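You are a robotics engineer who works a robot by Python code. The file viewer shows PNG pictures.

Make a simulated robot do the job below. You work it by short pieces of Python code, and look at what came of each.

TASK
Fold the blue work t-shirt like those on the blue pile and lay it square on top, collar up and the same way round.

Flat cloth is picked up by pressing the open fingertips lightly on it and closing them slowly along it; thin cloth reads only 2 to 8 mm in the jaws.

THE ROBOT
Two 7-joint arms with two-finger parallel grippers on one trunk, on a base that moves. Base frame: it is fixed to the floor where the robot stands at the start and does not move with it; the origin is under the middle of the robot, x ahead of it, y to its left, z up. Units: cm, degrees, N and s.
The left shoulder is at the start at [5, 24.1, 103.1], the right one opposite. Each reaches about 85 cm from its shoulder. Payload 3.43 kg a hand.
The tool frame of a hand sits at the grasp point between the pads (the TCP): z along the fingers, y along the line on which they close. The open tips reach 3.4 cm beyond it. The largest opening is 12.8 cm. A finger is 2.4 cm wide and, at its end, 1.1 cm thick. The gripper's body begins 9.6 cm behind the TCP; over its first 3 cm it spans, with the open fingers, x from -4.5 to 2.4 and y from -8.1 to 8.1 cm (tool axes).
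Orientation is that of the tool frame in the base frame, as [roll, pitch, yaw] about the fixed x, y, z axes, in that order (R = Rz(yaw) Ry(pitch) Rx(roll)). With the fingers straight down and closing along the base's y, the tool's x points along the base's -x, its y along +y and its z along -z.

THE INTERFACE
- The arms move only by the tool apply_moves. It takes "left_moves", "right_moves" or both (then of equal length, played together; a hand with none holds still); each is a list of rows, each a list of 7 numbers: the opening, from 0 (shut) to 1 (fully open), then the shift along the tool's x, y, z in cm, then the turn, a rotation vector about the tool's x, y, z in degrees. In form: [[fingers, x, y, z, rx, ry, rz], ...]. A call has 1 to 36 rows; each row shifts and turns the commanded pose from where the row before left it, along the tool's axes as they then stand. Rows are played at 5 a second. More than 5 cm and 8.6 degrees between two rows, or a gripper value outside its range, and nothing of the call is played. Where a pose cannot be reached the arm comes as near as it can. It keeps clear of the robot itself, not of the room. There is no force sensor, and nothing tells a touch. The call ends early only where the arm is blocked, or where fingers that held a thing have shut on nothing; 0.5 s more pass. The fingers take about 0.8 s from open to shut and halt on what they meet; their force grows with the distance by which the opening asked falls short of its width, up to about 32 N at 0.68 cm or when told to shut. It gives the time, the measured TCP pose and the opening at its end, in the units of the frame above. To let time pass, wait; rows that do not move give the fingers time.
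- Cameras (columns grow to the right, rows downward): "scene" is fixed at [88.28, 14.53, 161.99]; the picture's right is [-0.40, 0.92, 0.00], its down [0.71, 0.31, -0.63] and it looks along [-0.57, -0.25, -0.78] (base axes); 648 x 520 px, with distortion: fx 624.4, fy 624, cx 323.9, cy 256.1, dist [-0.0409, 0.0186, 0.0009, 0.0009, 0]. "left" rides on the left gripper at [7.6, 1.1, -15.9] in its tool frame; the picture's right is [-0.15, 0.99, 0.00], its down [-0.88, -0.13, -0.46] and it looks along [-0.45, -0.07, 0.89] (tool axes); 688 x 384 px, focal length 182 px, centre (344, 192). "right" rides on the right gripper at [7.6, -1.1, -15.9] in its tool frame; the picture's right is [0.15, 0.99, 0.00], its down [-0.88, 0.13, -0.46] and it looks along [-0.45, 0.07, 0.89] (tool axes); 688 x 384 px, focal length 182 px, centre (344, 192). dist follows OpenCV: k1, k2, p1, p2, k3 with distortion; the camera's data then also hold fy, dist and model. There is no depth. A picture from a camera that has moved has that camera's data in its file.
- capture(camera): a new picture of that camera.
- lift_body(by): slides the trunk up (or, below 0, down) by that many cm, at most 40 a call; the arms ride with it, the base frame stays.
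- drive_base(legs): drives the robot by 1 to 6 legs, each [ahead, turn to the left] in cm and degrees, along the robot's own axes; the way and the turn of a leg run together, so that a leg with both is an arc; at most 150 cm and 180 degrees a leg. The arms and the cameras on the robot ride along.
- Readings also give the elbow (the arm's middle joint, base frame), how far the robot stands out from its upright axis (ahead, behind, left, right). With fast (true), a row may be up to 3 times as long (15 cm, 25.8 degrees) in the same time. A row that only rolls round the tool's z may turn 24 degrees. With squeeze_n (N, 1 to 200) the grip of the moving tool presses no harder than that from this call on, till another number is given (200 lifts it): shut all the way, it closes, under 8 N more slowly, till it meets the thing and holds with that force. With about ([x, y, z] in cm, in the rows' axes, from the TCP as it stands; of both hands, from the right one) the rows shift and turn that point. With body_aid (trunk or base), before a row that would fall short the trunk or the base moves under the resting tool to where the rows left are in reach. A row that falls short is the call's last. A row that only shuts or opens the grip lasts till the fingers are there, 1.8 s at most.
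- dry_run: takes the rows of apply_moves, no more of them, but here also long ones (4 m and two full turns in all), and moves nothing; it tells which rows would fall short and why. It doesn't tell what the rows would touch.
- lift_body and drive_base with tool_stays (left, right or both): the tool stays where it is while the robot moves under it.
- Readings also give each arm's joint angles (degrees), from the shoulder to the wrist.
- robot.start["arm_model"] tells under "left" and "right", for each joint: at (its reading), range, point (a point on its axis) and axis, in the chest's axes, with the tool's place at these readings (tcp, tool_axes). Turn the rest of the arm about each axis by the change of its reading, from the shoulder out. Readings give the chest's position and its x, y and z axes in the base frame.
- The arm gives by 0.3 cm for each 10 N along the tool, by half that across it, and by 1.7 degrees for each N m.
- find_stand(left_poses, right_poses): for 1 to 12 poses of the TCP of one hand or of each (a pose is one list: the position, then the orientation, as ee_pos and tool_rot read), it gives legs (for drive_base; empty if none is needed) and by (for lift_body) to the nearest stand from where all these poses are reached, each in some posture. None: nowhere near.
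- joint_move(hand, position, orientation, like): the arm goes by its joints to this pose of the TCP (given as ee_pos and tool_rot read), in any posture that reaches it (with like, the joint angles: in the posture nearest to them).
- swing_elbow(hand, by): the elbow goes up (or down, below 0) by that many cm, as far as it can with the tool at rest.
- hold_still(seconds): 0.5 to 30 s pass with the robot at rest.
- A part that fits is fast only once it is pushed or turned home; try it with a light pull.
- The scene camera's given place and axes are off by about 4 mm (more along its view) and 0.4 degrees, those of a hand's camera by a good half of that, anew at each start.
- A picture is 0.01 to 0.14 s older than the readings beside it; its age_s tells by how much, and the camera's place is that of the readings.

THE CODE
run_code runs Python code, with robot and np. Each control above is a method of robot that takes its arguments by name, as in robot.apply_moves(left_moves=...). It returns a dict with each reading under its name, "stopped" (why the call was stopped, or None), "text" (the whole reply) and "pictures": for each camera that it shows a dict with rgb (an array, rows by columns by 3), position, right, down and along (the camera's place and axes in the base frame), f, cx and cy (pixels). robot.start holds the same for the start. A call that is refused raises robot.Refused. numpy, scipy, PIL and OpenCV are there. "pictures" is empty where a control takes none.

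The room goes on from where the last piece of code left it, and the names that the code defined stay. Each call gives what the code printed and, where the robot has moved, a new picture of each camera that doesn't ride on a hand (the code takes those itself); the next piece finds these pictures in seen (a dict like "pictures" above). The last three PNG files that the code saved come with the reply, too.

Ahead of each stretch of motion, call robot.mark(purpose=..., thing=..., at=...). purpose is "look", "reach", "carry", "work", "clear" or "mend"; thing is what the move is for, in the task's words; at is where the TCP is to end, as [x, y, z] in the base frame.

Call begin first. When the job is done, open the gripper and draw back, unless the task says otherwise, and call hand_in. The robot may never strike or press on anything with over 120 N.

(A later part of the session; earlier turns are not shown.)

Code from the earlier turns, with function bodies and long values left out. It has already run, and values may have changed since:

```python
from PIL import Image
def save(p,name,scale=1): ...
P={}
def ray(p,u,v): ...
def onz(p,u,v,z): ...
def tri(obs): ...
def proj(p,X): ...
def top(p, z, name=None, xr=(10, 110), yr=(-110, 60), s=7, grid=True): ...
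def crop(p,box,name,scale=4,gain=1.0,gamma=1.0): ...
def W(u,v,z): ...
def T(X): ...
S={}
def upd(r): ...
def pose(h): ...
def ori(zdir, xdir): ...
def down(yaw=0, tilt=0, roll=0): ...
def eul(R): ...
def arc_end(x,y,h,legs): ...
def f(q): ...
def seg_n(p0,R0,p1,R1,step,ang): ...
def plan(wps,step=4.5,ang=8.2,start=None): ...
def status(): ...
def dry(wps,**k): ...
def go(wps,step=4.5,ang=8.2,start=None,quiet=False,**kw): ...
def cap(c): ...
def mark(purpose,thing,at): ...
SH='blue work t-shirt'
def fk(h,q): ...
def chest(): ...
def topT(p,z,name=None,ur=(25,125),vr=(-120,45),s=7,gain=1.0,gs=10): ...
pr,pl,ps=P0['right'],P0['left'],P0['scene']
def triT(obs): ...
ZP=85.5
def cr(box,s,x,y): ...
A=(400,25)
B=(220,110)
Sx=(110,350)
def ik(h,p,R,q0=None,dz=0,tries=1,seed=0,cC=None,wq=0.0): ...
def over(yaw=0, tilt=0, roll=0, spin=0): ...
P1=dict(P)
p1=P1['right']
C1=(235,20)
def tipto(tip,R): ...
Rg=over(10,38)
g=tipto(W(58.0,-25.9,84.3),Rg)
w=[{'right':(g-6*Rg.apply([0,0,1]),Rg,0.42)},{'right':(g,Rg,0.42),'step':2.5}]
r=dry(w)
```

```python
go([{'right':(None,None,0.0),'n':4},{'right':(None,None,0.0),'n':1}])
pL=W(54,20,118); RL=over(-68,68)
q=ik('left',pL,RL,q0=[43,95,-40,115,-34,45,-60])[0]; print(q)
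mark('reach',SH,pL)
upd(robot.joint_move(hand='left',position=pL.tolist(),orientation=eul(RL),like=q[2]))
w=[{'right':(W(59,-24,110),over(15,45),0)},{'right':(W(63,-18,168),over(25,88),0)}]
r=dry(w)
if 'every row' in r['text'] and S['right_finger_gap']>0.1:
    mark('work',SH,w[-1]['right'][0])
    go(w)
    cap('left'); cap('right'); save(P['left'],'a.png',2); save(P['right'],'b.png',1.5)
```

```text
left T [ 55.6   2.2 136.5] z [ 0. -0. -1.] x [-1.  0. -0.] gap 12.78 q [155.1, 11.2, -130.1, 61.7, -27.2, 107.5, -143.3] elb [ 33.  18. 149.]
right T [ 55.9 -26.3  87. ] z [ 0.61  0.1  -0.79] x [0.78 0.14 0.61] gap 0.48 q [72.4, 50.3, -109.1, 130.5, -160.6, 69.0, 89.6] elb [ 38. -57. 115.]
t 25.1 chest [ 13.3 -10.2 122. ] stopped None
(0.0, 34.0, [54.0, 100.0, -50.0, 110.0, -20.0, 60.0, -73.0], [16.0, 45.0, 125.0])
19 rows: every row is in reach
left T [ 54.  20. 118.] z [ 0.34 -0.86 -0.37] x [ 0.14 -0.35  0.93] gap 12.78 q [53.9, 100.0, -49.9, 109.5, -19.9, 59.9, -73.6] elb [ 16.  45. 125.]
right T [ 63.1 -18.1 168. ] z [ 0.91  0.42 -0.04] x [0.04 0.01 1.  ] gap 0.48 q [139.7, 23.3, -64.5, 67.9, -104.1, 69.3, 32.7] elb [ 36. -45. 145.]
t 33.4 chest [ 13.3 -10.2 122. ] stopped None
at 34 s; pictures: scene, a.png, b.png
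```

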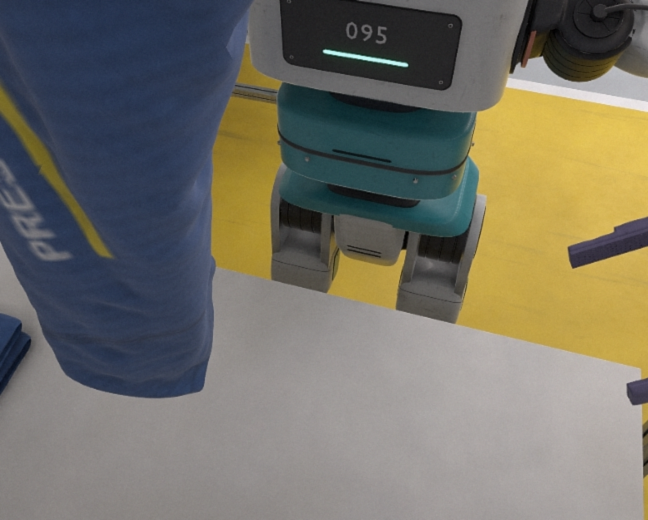

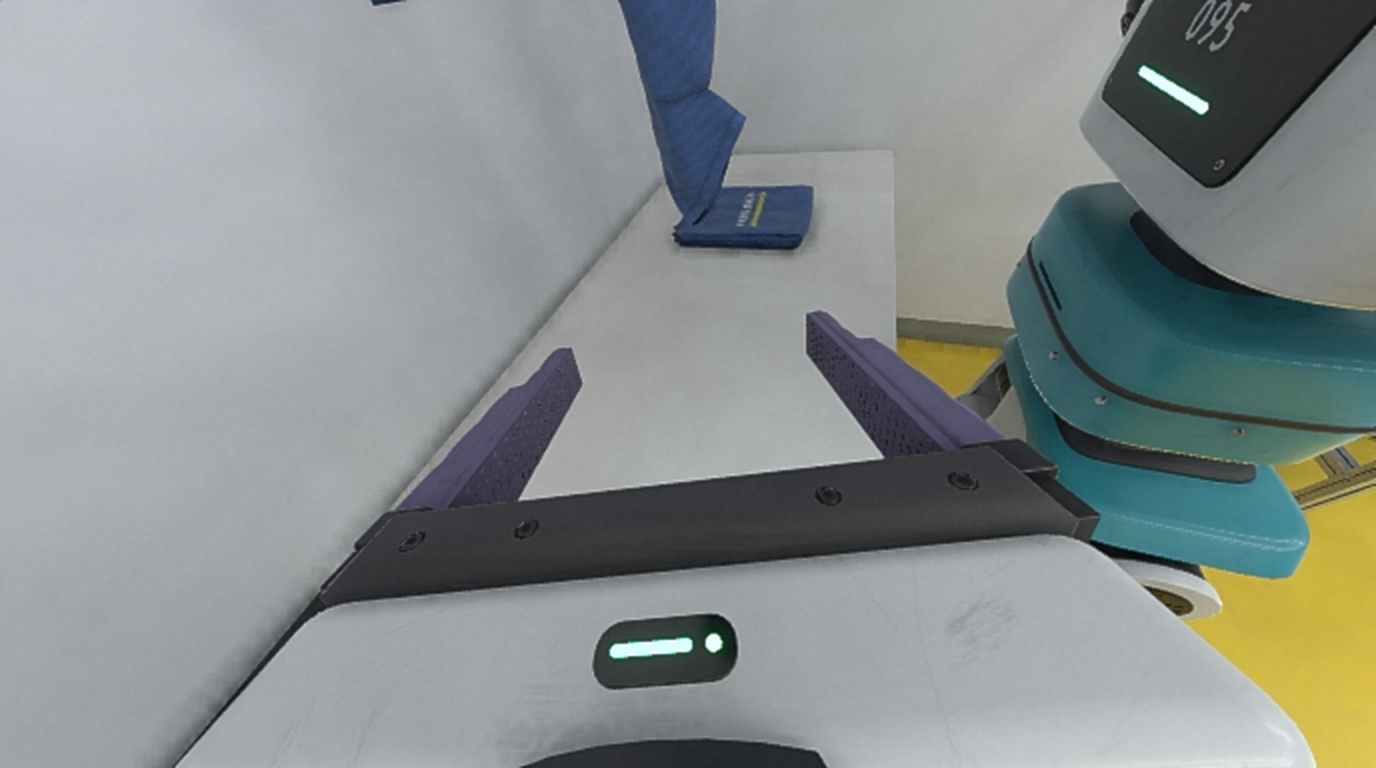

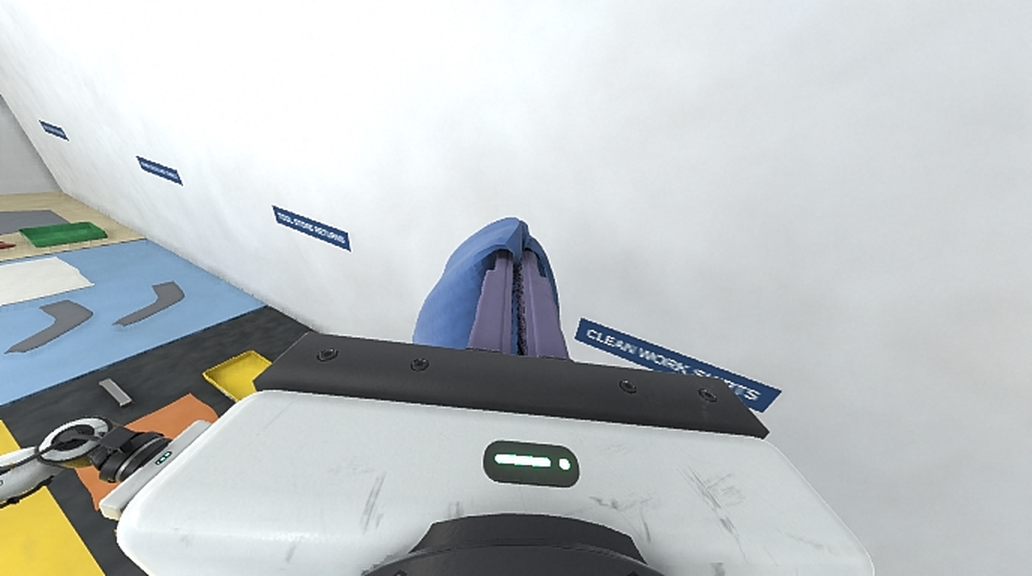

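```python
cap('scene');cap('left'); s2,l2=P['scene'],P['left']
crop(s2,(0,0,280,420),'a.png',3,1.9)
crop(l2,(290,0,400,130),'b.png',8,1.7)
def epi(pa,uv,pb,zs):
    return [(z,T(onz(pa,*uv,z)).round(1).tolist(),proj(pb,onz(pa,*uv,z)).round(0).tolist()) for z in zs]
for e in epi(l2,(347,111),s2,[95,100,103,106,109,112]): print(e)
print()
for e in epi(l2,(372,59),s2,[105,110,113,116,119]): print(e)
```

```text
(95, [76.4, -40.8, 95.0], [-25.0, 464.0])
(100, [72.6, -30.9, 100.0], [57.0, 438.0])
(103, [70.2, -24.9, 103.0], [111.0, 422.0])
(106, [67.9, -19.0, 106.0], [169.0, 403.0])
(109, [65.6, -13.0, 109.0], [231.0, 384.0])
(112, [63.3, -7.1, 112.0], [298.0, 363.0])

(105, [72.6, -72.0, 105.0], [-282.0, 319.0])
(110, [68.0, -52.3, 110.0], [-133.0, 301.0])
(113, [65.2, -40.4, 113.0], [-33.0, 289.0])
(116, [62.4, -28.6, 116.0], [79.0, 276.0])
(119, [59.7, -16.7, 119.0], [203.0, 262.0])
at 35 s; pictures: a.png, b.png
```

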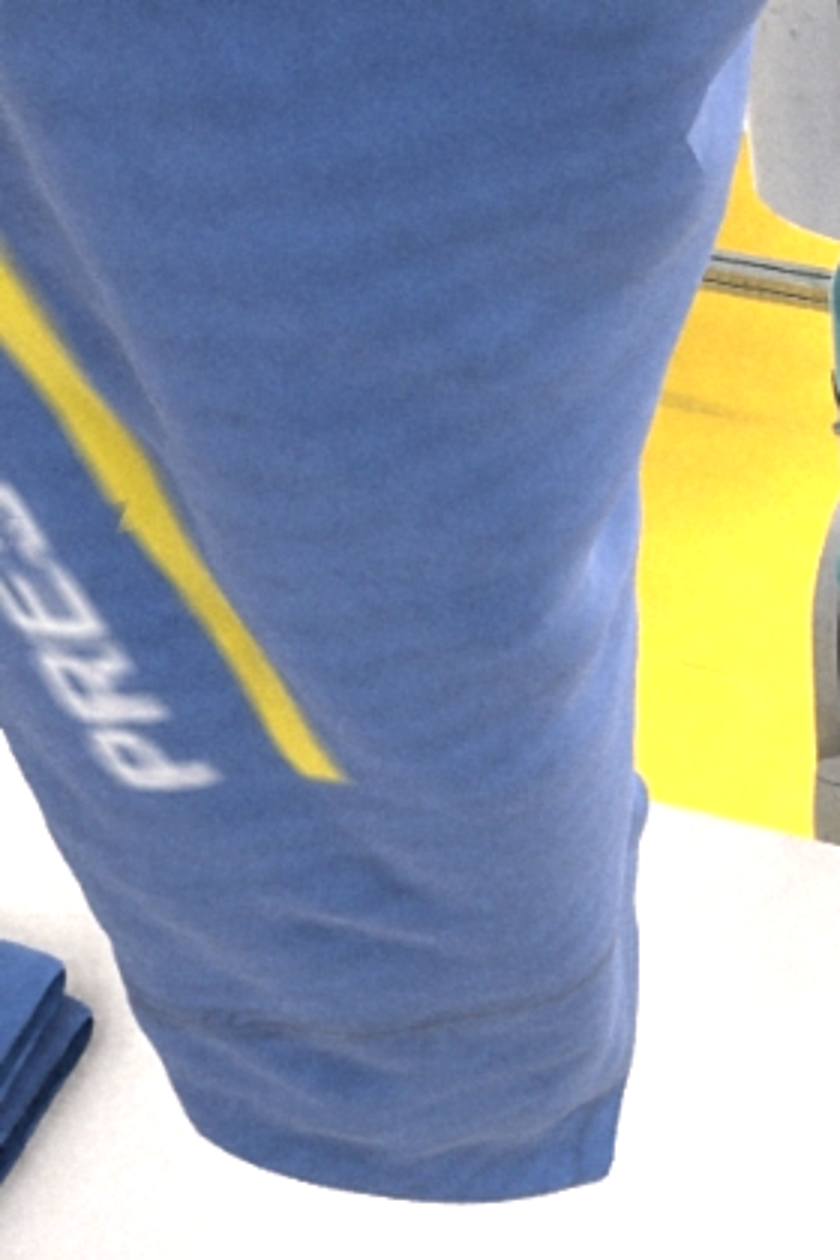

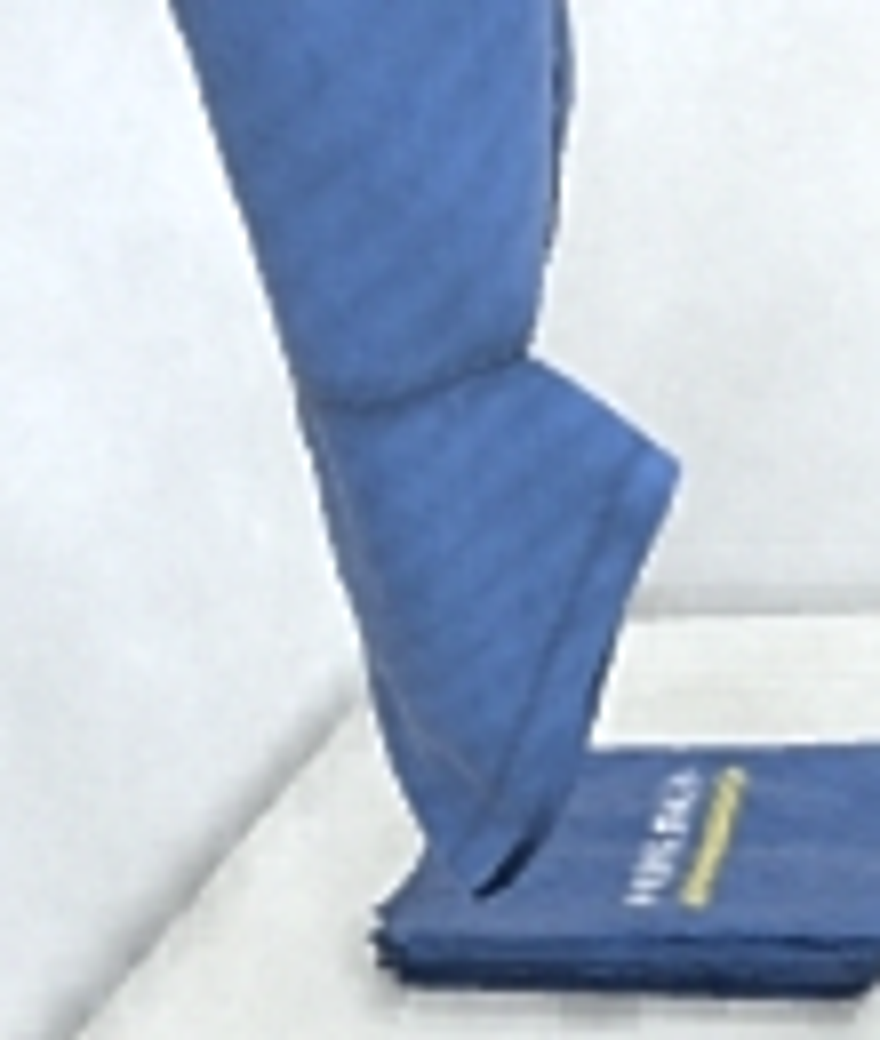

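```python
w=[{'left':(W(56,14,131),over(-66,102),0.6)}]
r=dry(w)
if 'every row' in r['text']:
    mark('reach',SH,w[-1]['left'][0])
    go(w)
    cap('left'); cap('scene'); save(P['left'],'a.png',2); crop(P['left'],(260,0,430,240),'b.png',5,1.6)
```

```text
5 rows: every row is in reach
left T [ 56.  14. 131.] z [ 0.4  -0.89  0.2 ] x [-0.09  0.19  0.98] gap 7.68 q [62.4, 94.9, -56.0, 116.8, 17.2, 42.6, -96.0] elb [ 18.  45. 123.]
right T [ 63. -18. 168.] z [ 0.91  0.42 -0.04] x [0.04 0.01 1.  ] gap 0.48 q [139.7, 23.3, -64.5, 67.9, -104.0, 69.4, 32.7] elb [ 36. -45. 145.]
t 36.6 chest [ 13.3 -10.2 122.1] stopped None
at 37 s; pictures: scene, a.png, b.png
```

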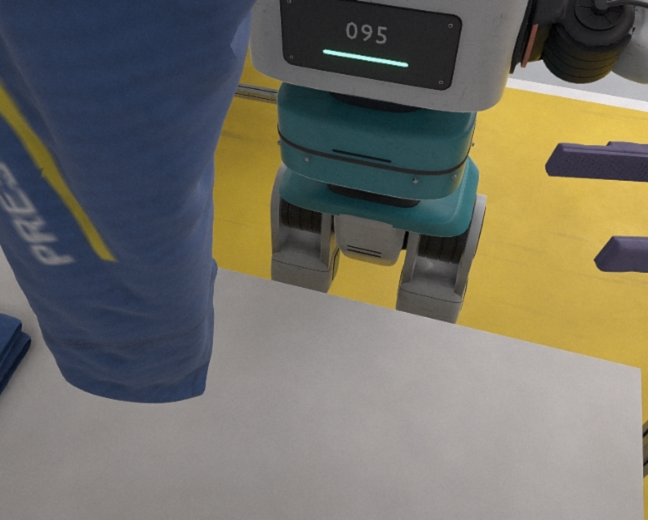

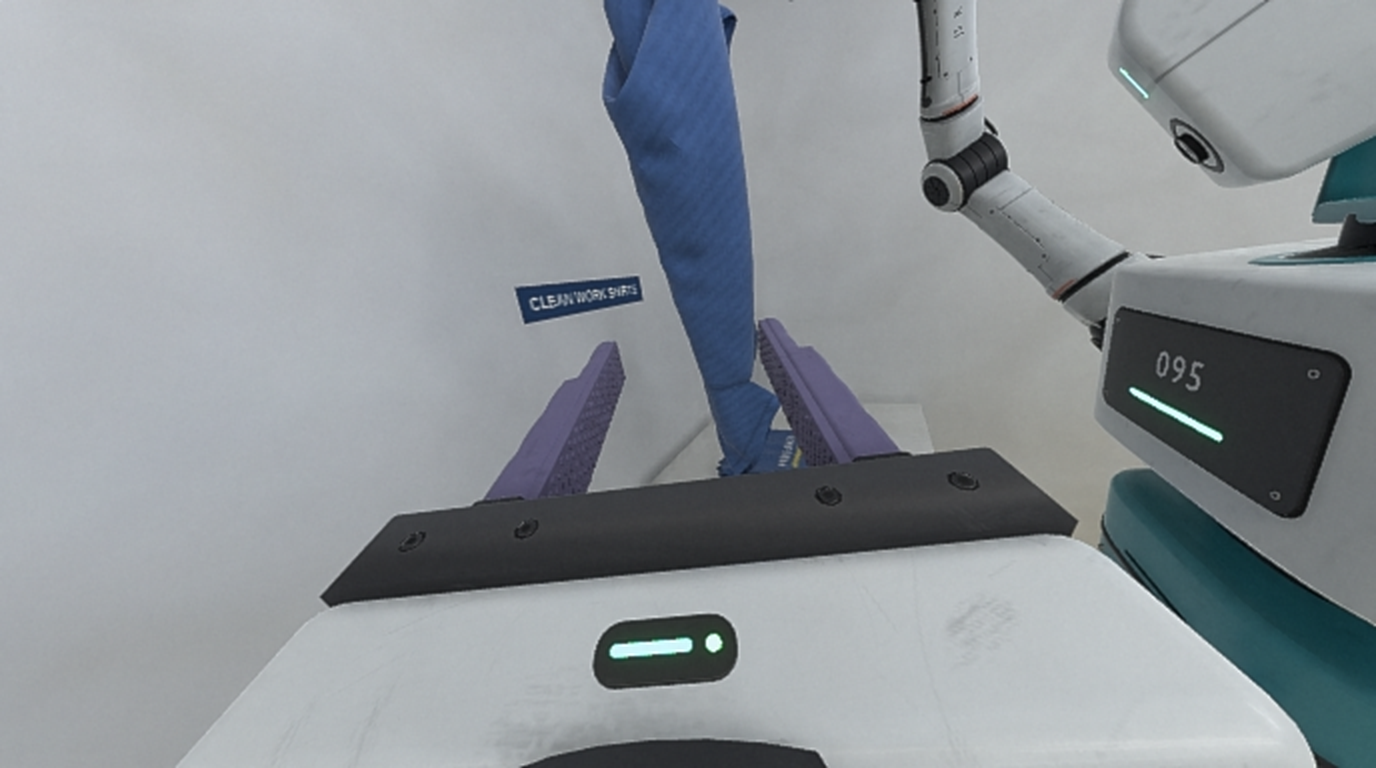

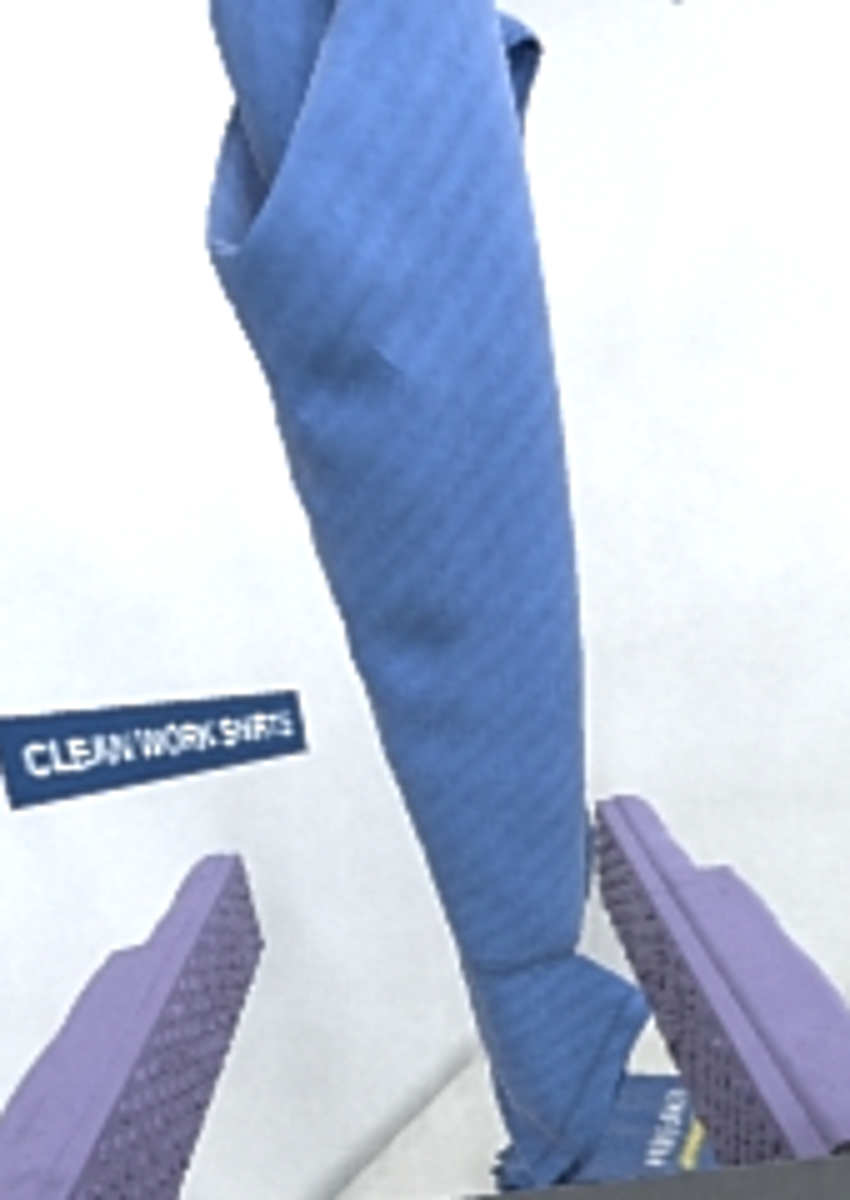

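```python
w=[{'right':(W(55,-6,149),over(5,62),0),'left':(W(52,26,118),over(-55,55),0.6)},
   {'right':(W(60,-10,139),over(-5,60),0)},
   {'right':(W(78,-24,114),over(-22,58),0)},
   {'right':(W(95,-37,91),over(-25,58),0)}]
r=dry(w)
q=S['right_joint angles']
for x in w:
    o=ik('right',x['right'][0],x['right'][1],q0=q)[0]; q=o[2]; print(o)
print(ik('left',*w[0]['left'][:2],q0=S['left_joint angles']))
```

```text
24 rows: right hand would fall short: row 6, 24 (row 6: the arm would meet the robot's body; short by 0.6 cm and 1.0 degrees; the last pose is in reach with the trunk moved by -5.0 cm; with body_aid the robot looks for a place from which the rows are in reach)
(0.0, 20.0, [150.0, 6.0, -81.0, 81.0, -92.0, 94.0, 72.0], [33.0, -36.0, 149.0])
(0.0, 23.0, [145.0, 10.0, -91.0, 94.0, -96.0, 92.0, 87.0], [36.0, -38.0, 147.0])
(0.0, 33.0, [112.0, 19.0, -111.0, 92.0, -128.0, 82.0, 101.0], [46.0, -43.0, 133.0])
(0.66, 6.0, [73.0, -2.0, -101.0, 8.0, -142.0, 34.0, 74.0], [48.0, -32.0, 113.0])
[(0.0, 31.0, [67.0, 109.0, -55.0, 113.0, -36.0, 63.0, -55.0], [11.0, 44.0, 126.0])]
at 37 s; pictures: scene
```

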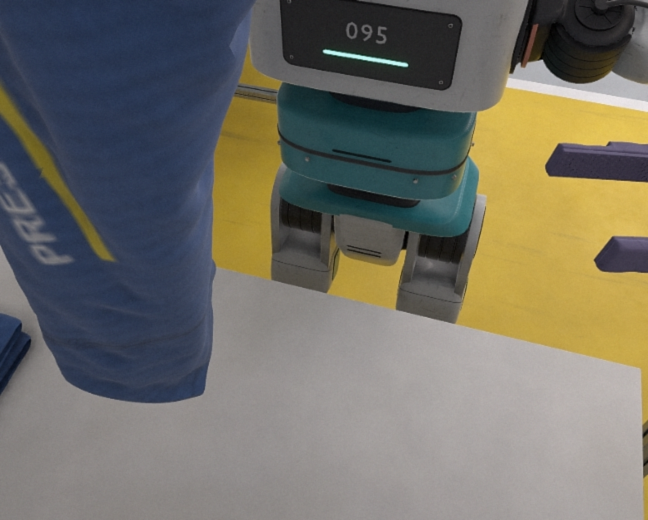

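```python
w=[{'right':(W(58,-3,148),over(12,66),0),'left':(W(52,26,118),over(-55,60),0.6)},
   {'right':(W(63,-8,138),over(-8,62),0)},
   {'right':(W(78,-22,115),over(-28,60),0)},
   {'right':(W(91,-37,92),over(-28,60),0)}]
r=dry(w)
if 'every row' in r['text']:
    mark('work',SH,w[-1]['right'][0])
    go(w[:2],step=3.5)
    cap('left'); save(P['left'],'a.png',2)
```

```text
23 rows: every row is in reach
left T [ 52.   26.1 118. ] z [ 0.5  -0.71 -0.49] x [ 0.28 -0.41  0.87] gap 7.68 q [47.4, 116.6, -48.3, 112.7, -15.8, 55.5, -74.1] elb [ 10.  42. 131.]
right T [ 63.1  -8.  137.9] z [ 0.88 -0.11 -0.46] x [ 0.46 -0.06  0.89] gap 0.48 q [134.7, 4.3, -86.1, 88.6, -108.2, 98.3, 86.8] elb [ 40. -35. 144.]
t 40.2 chest [ 13.3 -10.2 122.1] stopped None
at 40 s; pictures: scene, a.png
```

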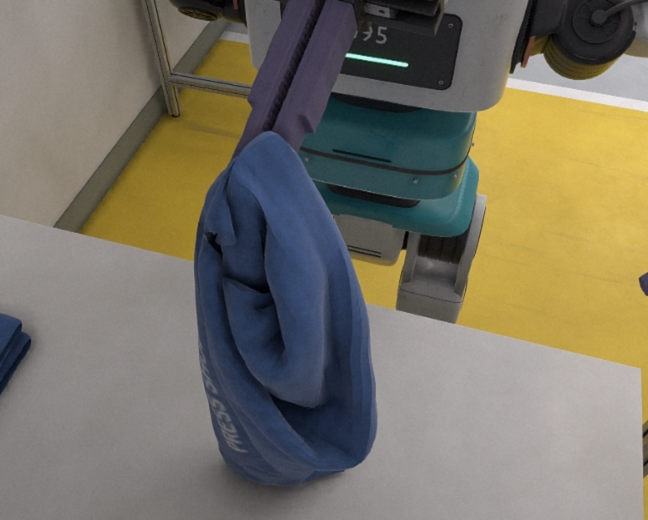

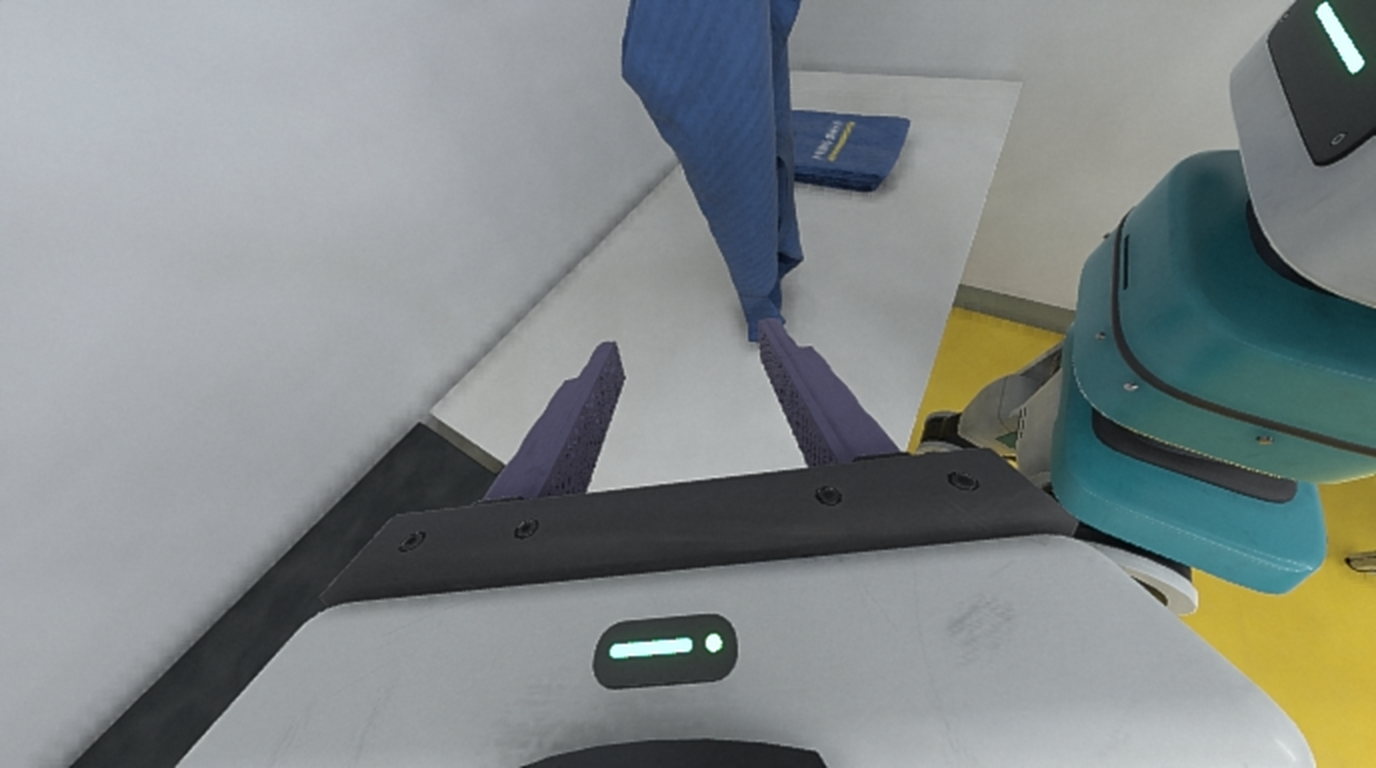

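```python
crop(seen['scene'],(170,100,410,510),'c.png',3,1.8)
go(w[2:],step=3.5)
cap('left'); cap('right'); save(P['left'],'a.png',2); save(P['right'],'b.png',2)
```

```text
left T [ 52.   26.1 118. ] z [ 0.5  -0.71 -0.49] x [ 0.28 -0.41  0.87] gap 7.68 q [47.4, 116.6, -48.2, 112.7, -15.8, 55.6, -73.9] elb [ 10.  42. 131.]
right T [ 90.9 -37.   92.1] z [ 0.77 -0.41 -0.5 ] x [ 0.44 -0.24  0.87] gap 0.48 q [82.8, 11.6, -121.2, 44.2, -142.9, 49.8, 102.2] elb [ 48. -39. 117.]
t 46.6 chest [ 13.3 -10.2 122. ] stopped None
at 47 s; pictures: scene, c.png, a.png, b.png
```

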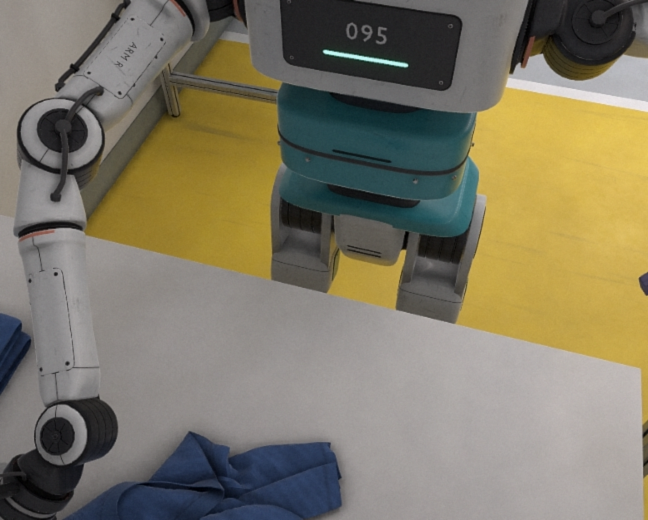

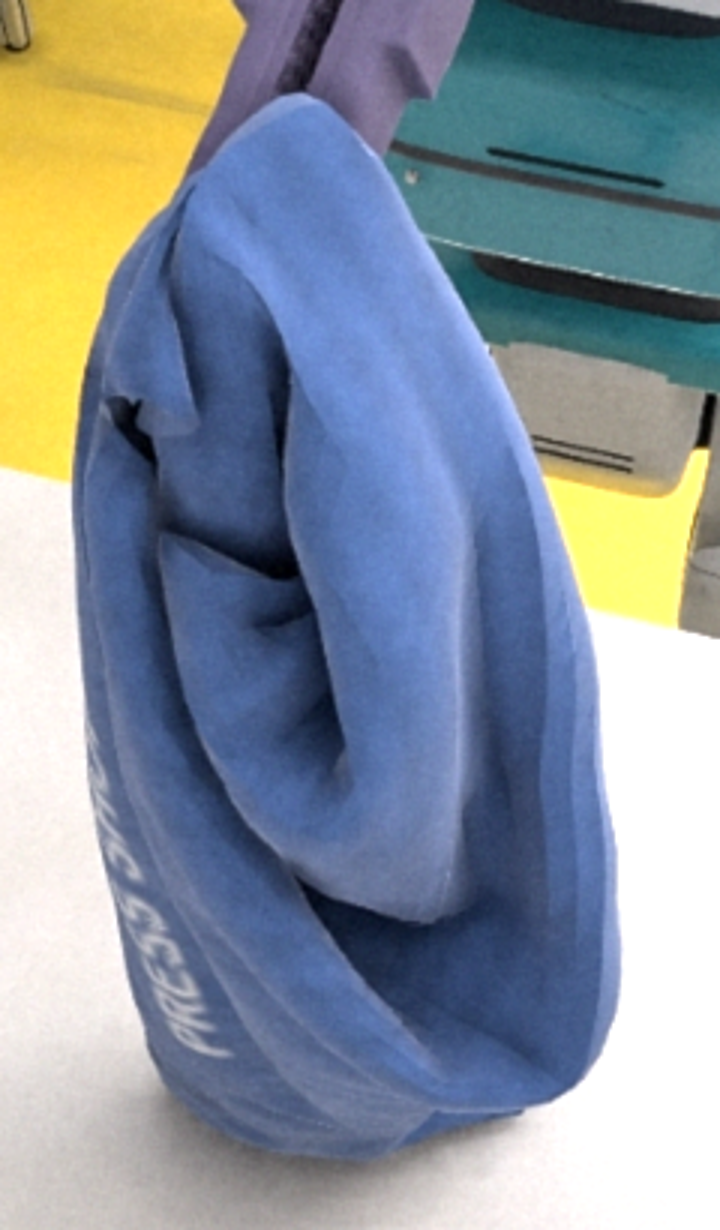

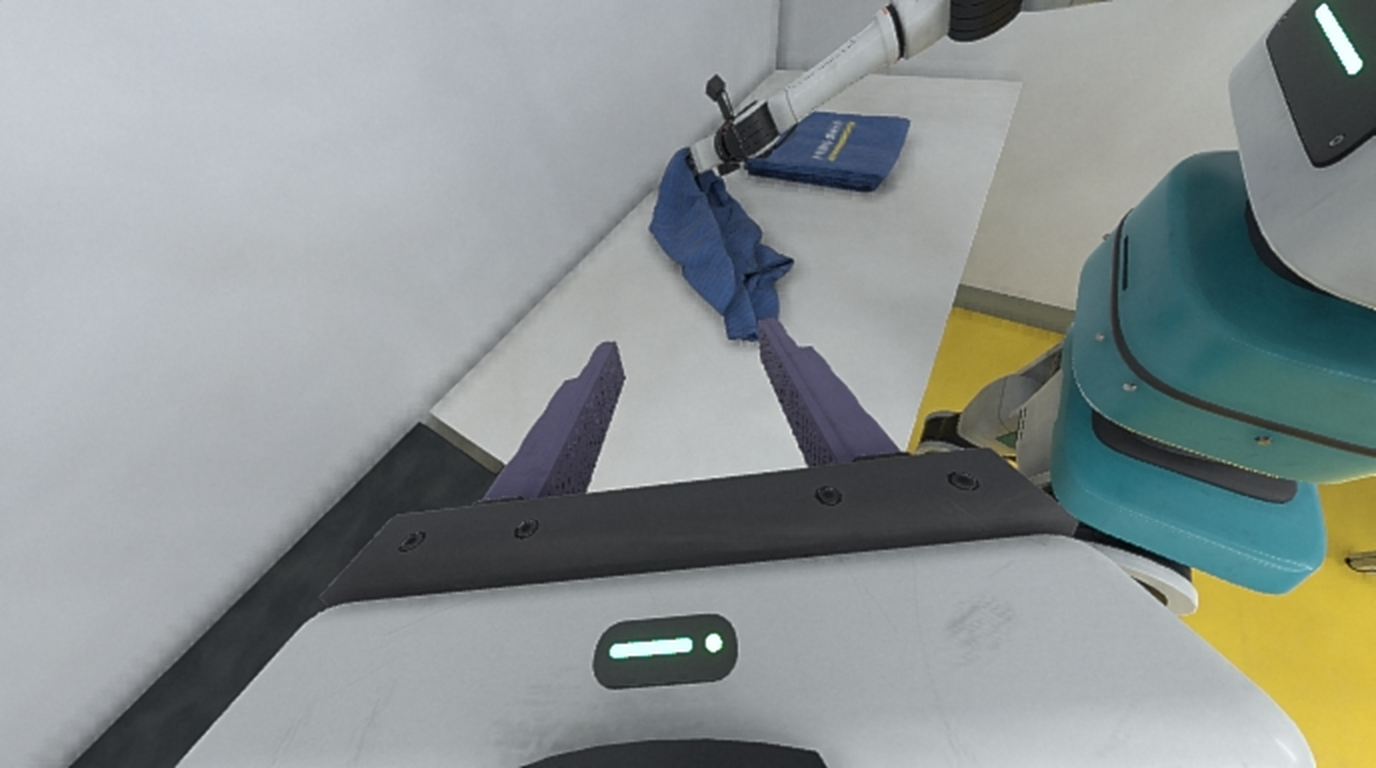

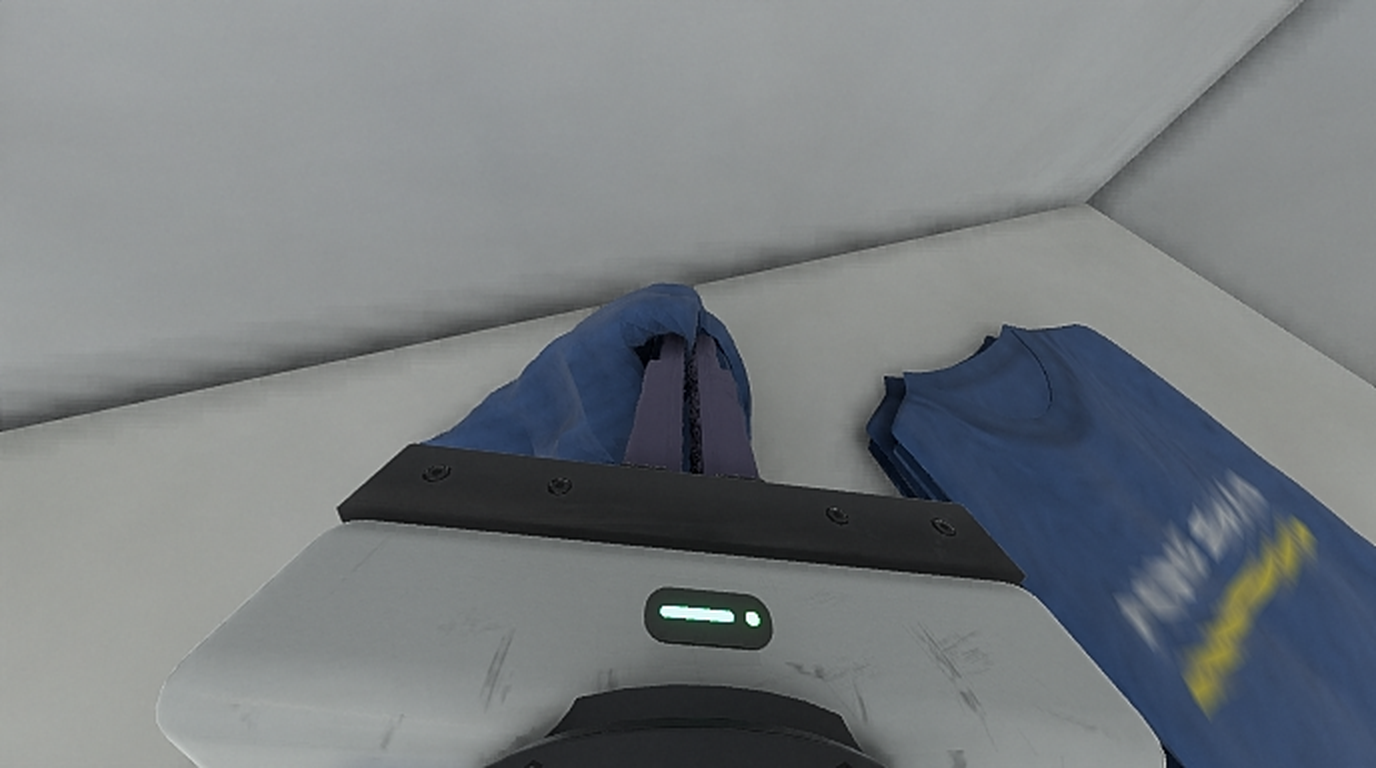

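```python
p,R=pose('right')
w=[{'right':(None,None,0.35),'n':2},
   {'right':(p-7*R.apply([0,0,1])+[0,0,3],None,0.4)},
   {'right':(W(70,-30,109),over(0,18),0.6)}]
r=dry(w)
if 'every row' in r['text']:
    mark('clear',SH,w[-1]['right'][0])
    go(w)
    cap('left'); cap('right'); cap('scene'); save(P['right'],'a.png',2)
    topT(P['right'],82.5,'b.png',ur=(50,110),vr=(-55,10),s=16,gain=1.8,gs=5)
```

```text
11 rows: every row is in reach
left T [ 52.1  26.1 118. ] z [ 0.5  -0.71 -0.5 ] x [ 0.28 -0.41  0.87] gap 7.68 q [47.1, 116.5, -47.6, 112.7, -16.4, 55.6, -73.5] elb [ 10.  42. 131.]
right T [ 70.  -29.9 109. ] z [ 0.31  0.   -0.95] x [ 0.95 -0.    0.31] gap 7.65 q [113.2, 37.2, -106.1, 90.4, -85.6, 76.9, 51.9] elb [ 42. -52. 132.]
t 54.1 chest [ 13.3 -10.2 122. ] stopped None
at 54 s; pictures: scene, a.png, b.png
```

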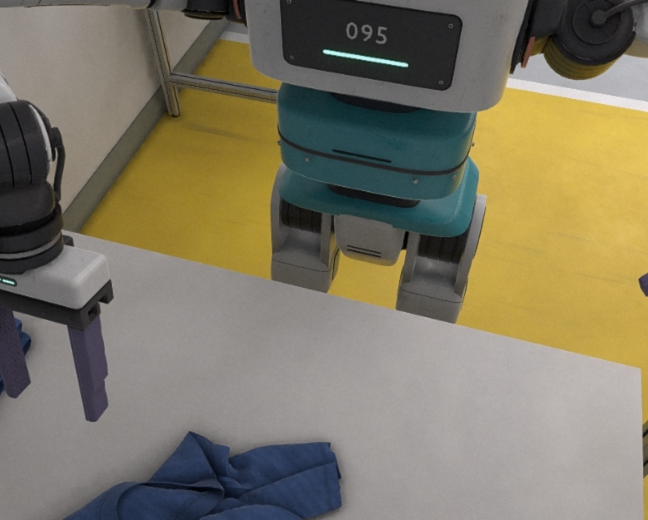

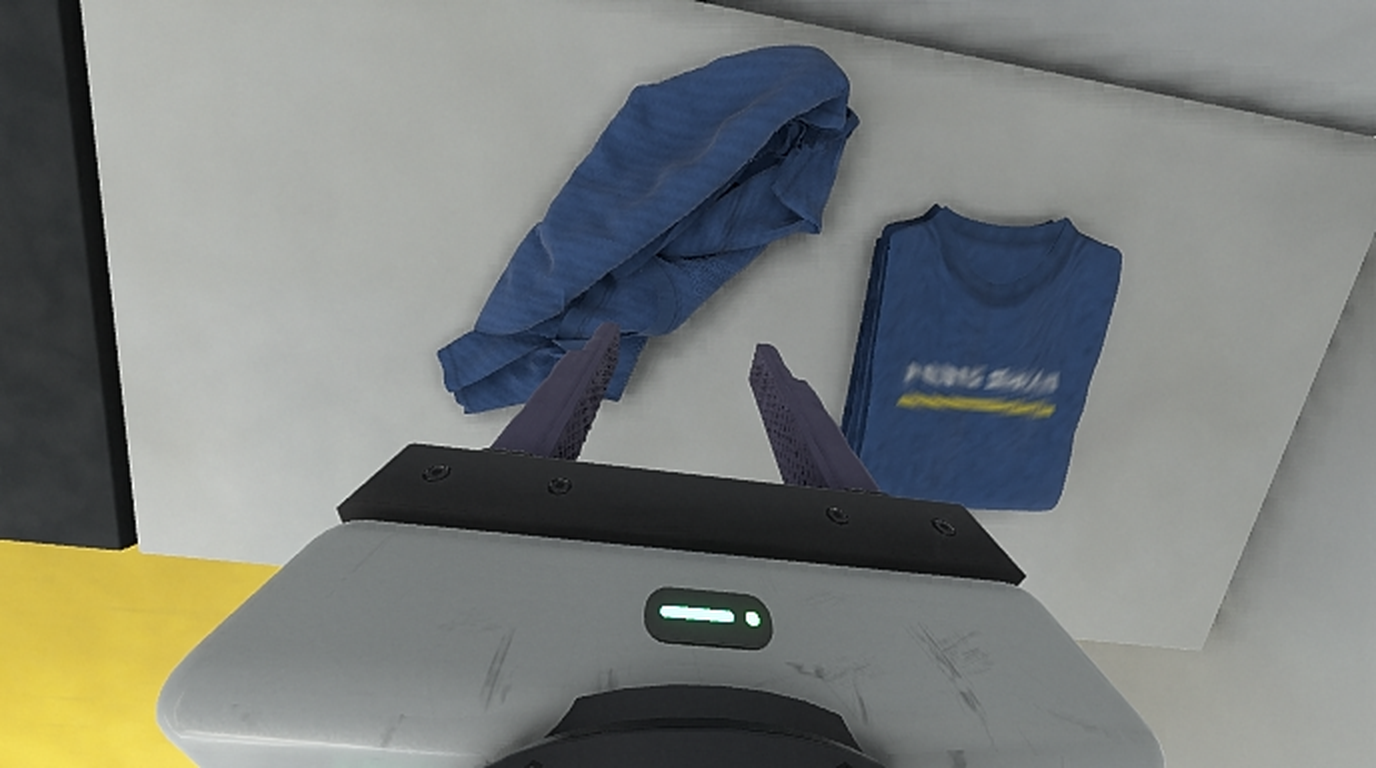

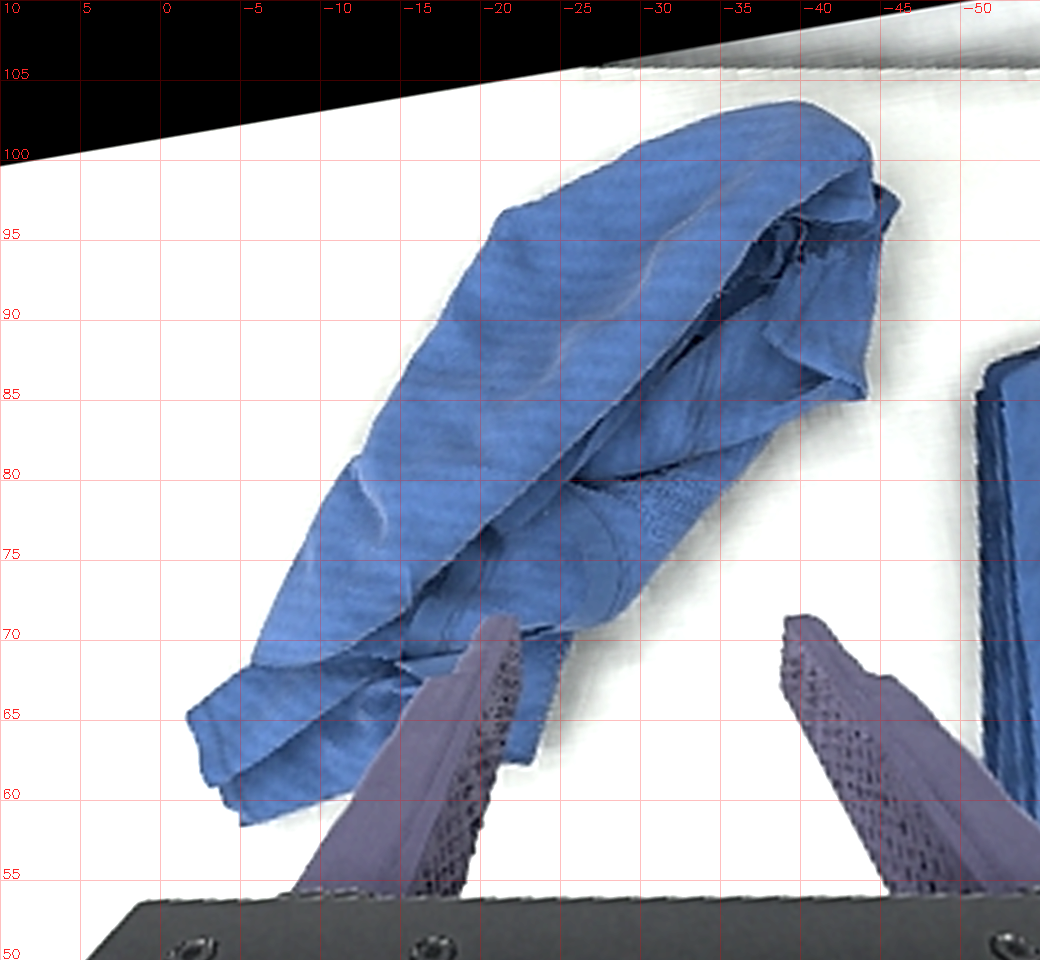

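```python
P3=dict(P)
def clahe(p,box,name,scale):
    a=p['rgb'][box[1]:box[3],box[0]:box[2]].astype(float)
    m=(a[...,2]-a[...,0])>18
    g=a[...,2]*0.6+a[...,1]*0.4
    lo,hi=np.percentile(g[m],[1,99.5])
    o=np.clip((g-lo)/(hi-lo),0,1)**1.1*255
    o=np.stack([o*0.85,o*0.92,o],-1); o[~m]=a[~m]
    im=Image.fromarray(o.astype(np.uint8)); im=im.resize((int(im.width*scale),int(im.height*scale)),Image.BICUBIC)
    if name: im.save(name)
    return im
clahe(P3['right'],(210,15,440,215),'a.png',6)
clahe(P3['scene'],(60,415,360,520),'b.png',5)
clahe(P3['left'],(315,70,415,180),'c.png',9)
```

```text
at 54 s; pictures: a.png, b.png, c.png
```

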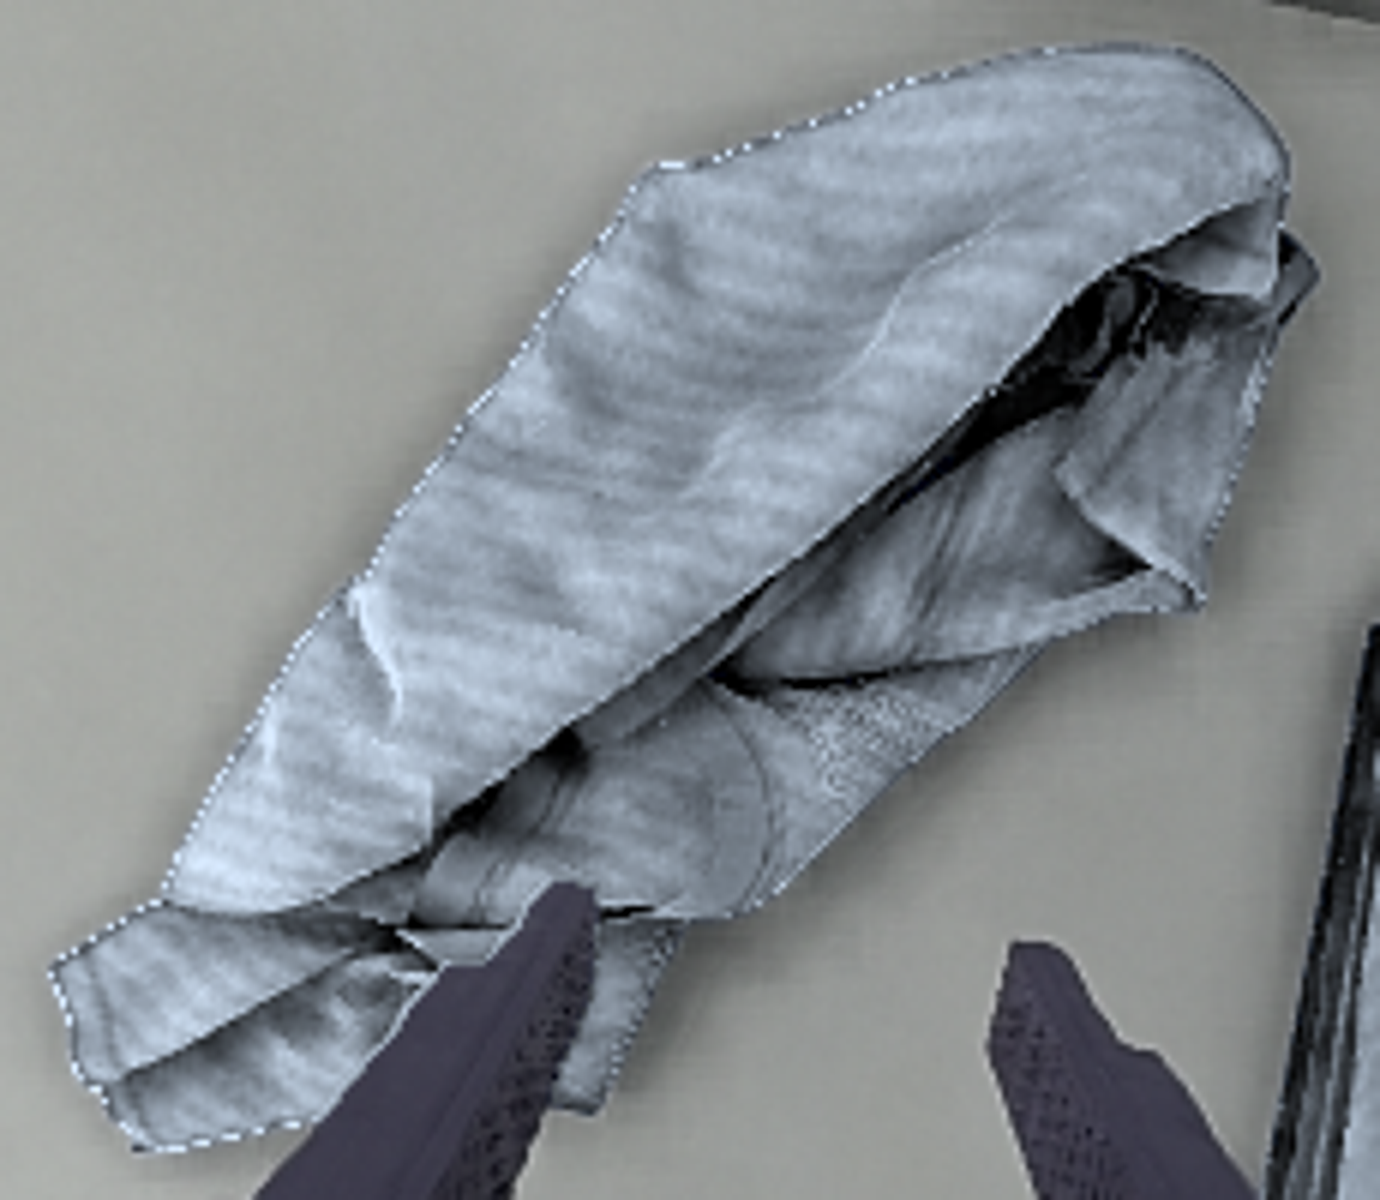

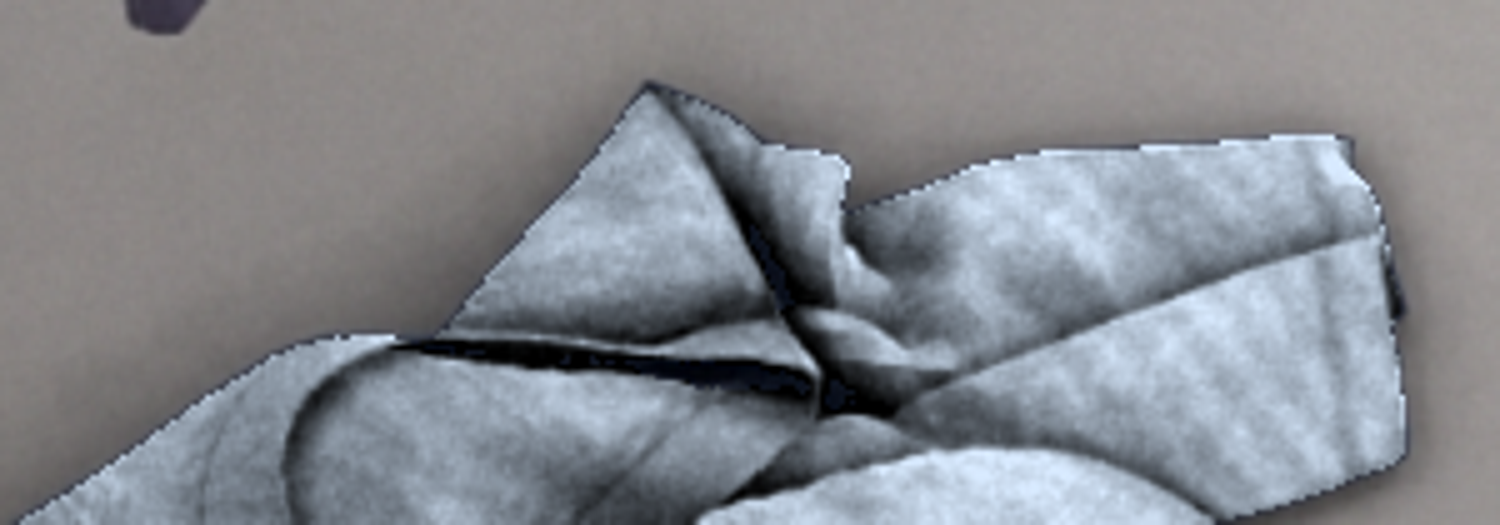

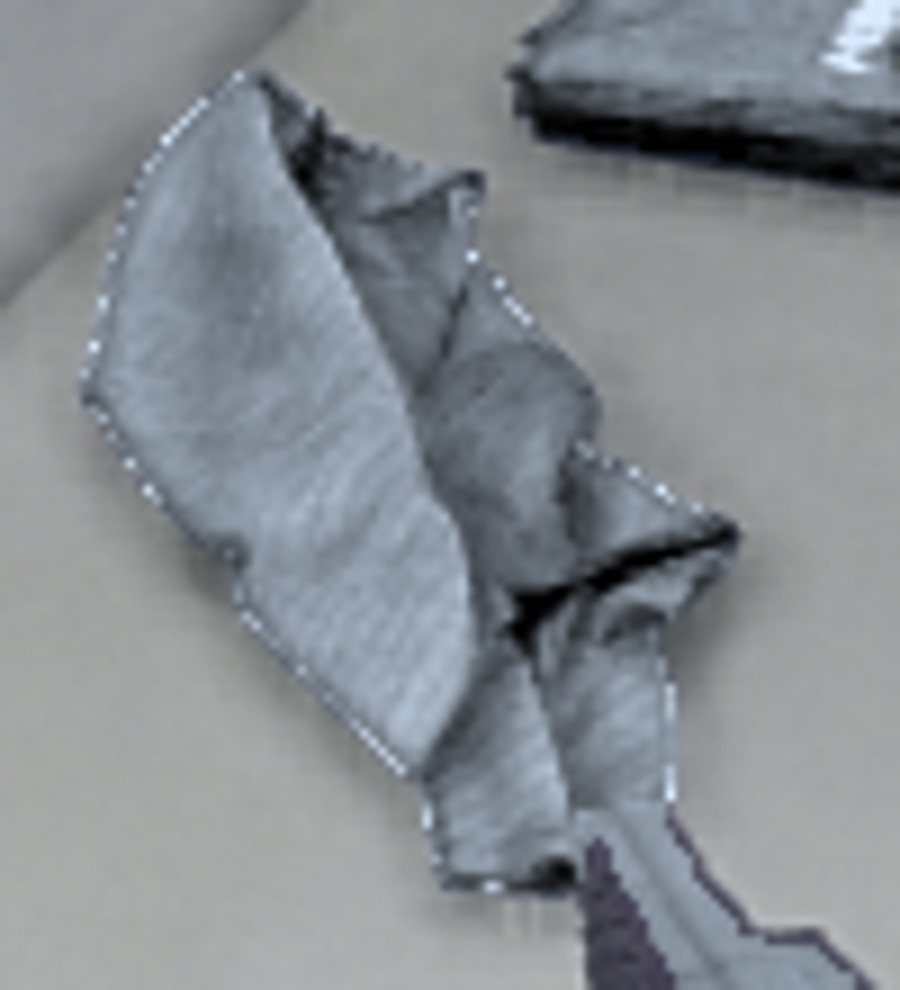

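```python
w=[{'right':(W(80,-38,95),over(-10,33),0.5),'left':(W(58,-15,96),over(-50,28),0.5)}]
r=dry(w)
if 'every row' in r['text']:
    mark('reach',SH,w[-1]['right'][0])
    go(w)
    cap('left'); cap('right'); cap('scene'); P4=dict(P)
    clahe(P['right'],(130,0,480,240),'a.png',4)
    clahe(P['left'],(180,0,480,240),'b.png',4.5)
```

```text
11 rows: left hand would fall short: row 10, 11 (row 10: joint 1, 2 at its end (1 is at the shoulder); short by 4.0 cm and 3.0 degrees; another posture of the arm reaches the last pose; with body_aid the robot looks for a place from which the rows are in reach)
at 54 s; pictures: scene
```

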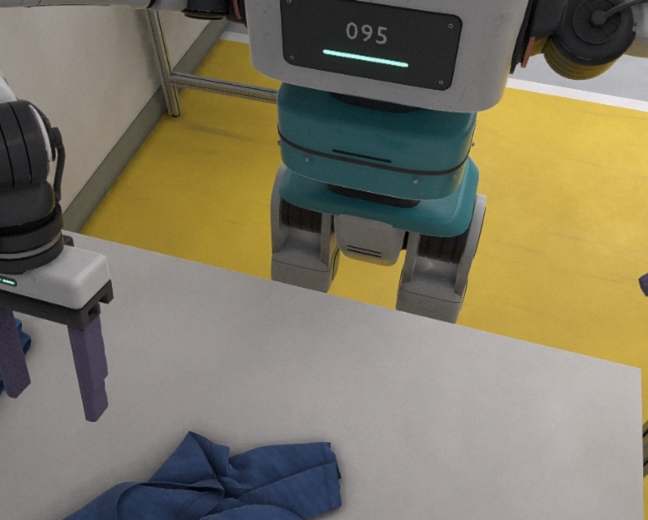

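```python
pL,RL,_=w[0]['left']
o=ik('left',pL,RL,q0=[80,35,-90,110,-80,60,-30],wq=0.003); print(o)
print(ik('left',pL,RL,tries=6))
```

```text
[(0.0, 35.0, [79.0, 22.0, -88.0, 109.0, -118.0, 69.0, 40.0], [47.0, 23.0, 117.0])]
[(0.0, 35.0, [86.0, 22.0, -95.0, 109.0, -115.0, 64.0, 43.0], [48.0, 23.0, 120.0]), (0.0, 35.0, [86.0, 22.0, -95.0, 109.0, -115.0, 64.0, 43.0], [48.0, 23.0, 120.0]), (0.01, 35.0, [75.0, 21.0, -84.0, 109.0, -120.0, 73.0, 38.0], [47.0, 23.0, 115.0]), (5.85, 0.0, [12.0, -23.0, -33.0, 115.0, 164.0, 107.0, -22.0], [26.0, 1.0, 95.0]), (18.58, 0.0, [86.0, -23.0, 147.0, 2.0, 51.0, 83.0, -34.0], [47.0, 3.0, 118.0]), (18.6, 0.0, [86.0, -23.0, 147.0, 2.0, -129.0, -83.0, 146.0], [47.0, 3.0, 118.0])]
at 54 s; pictures: none, as the robot has not moved
```

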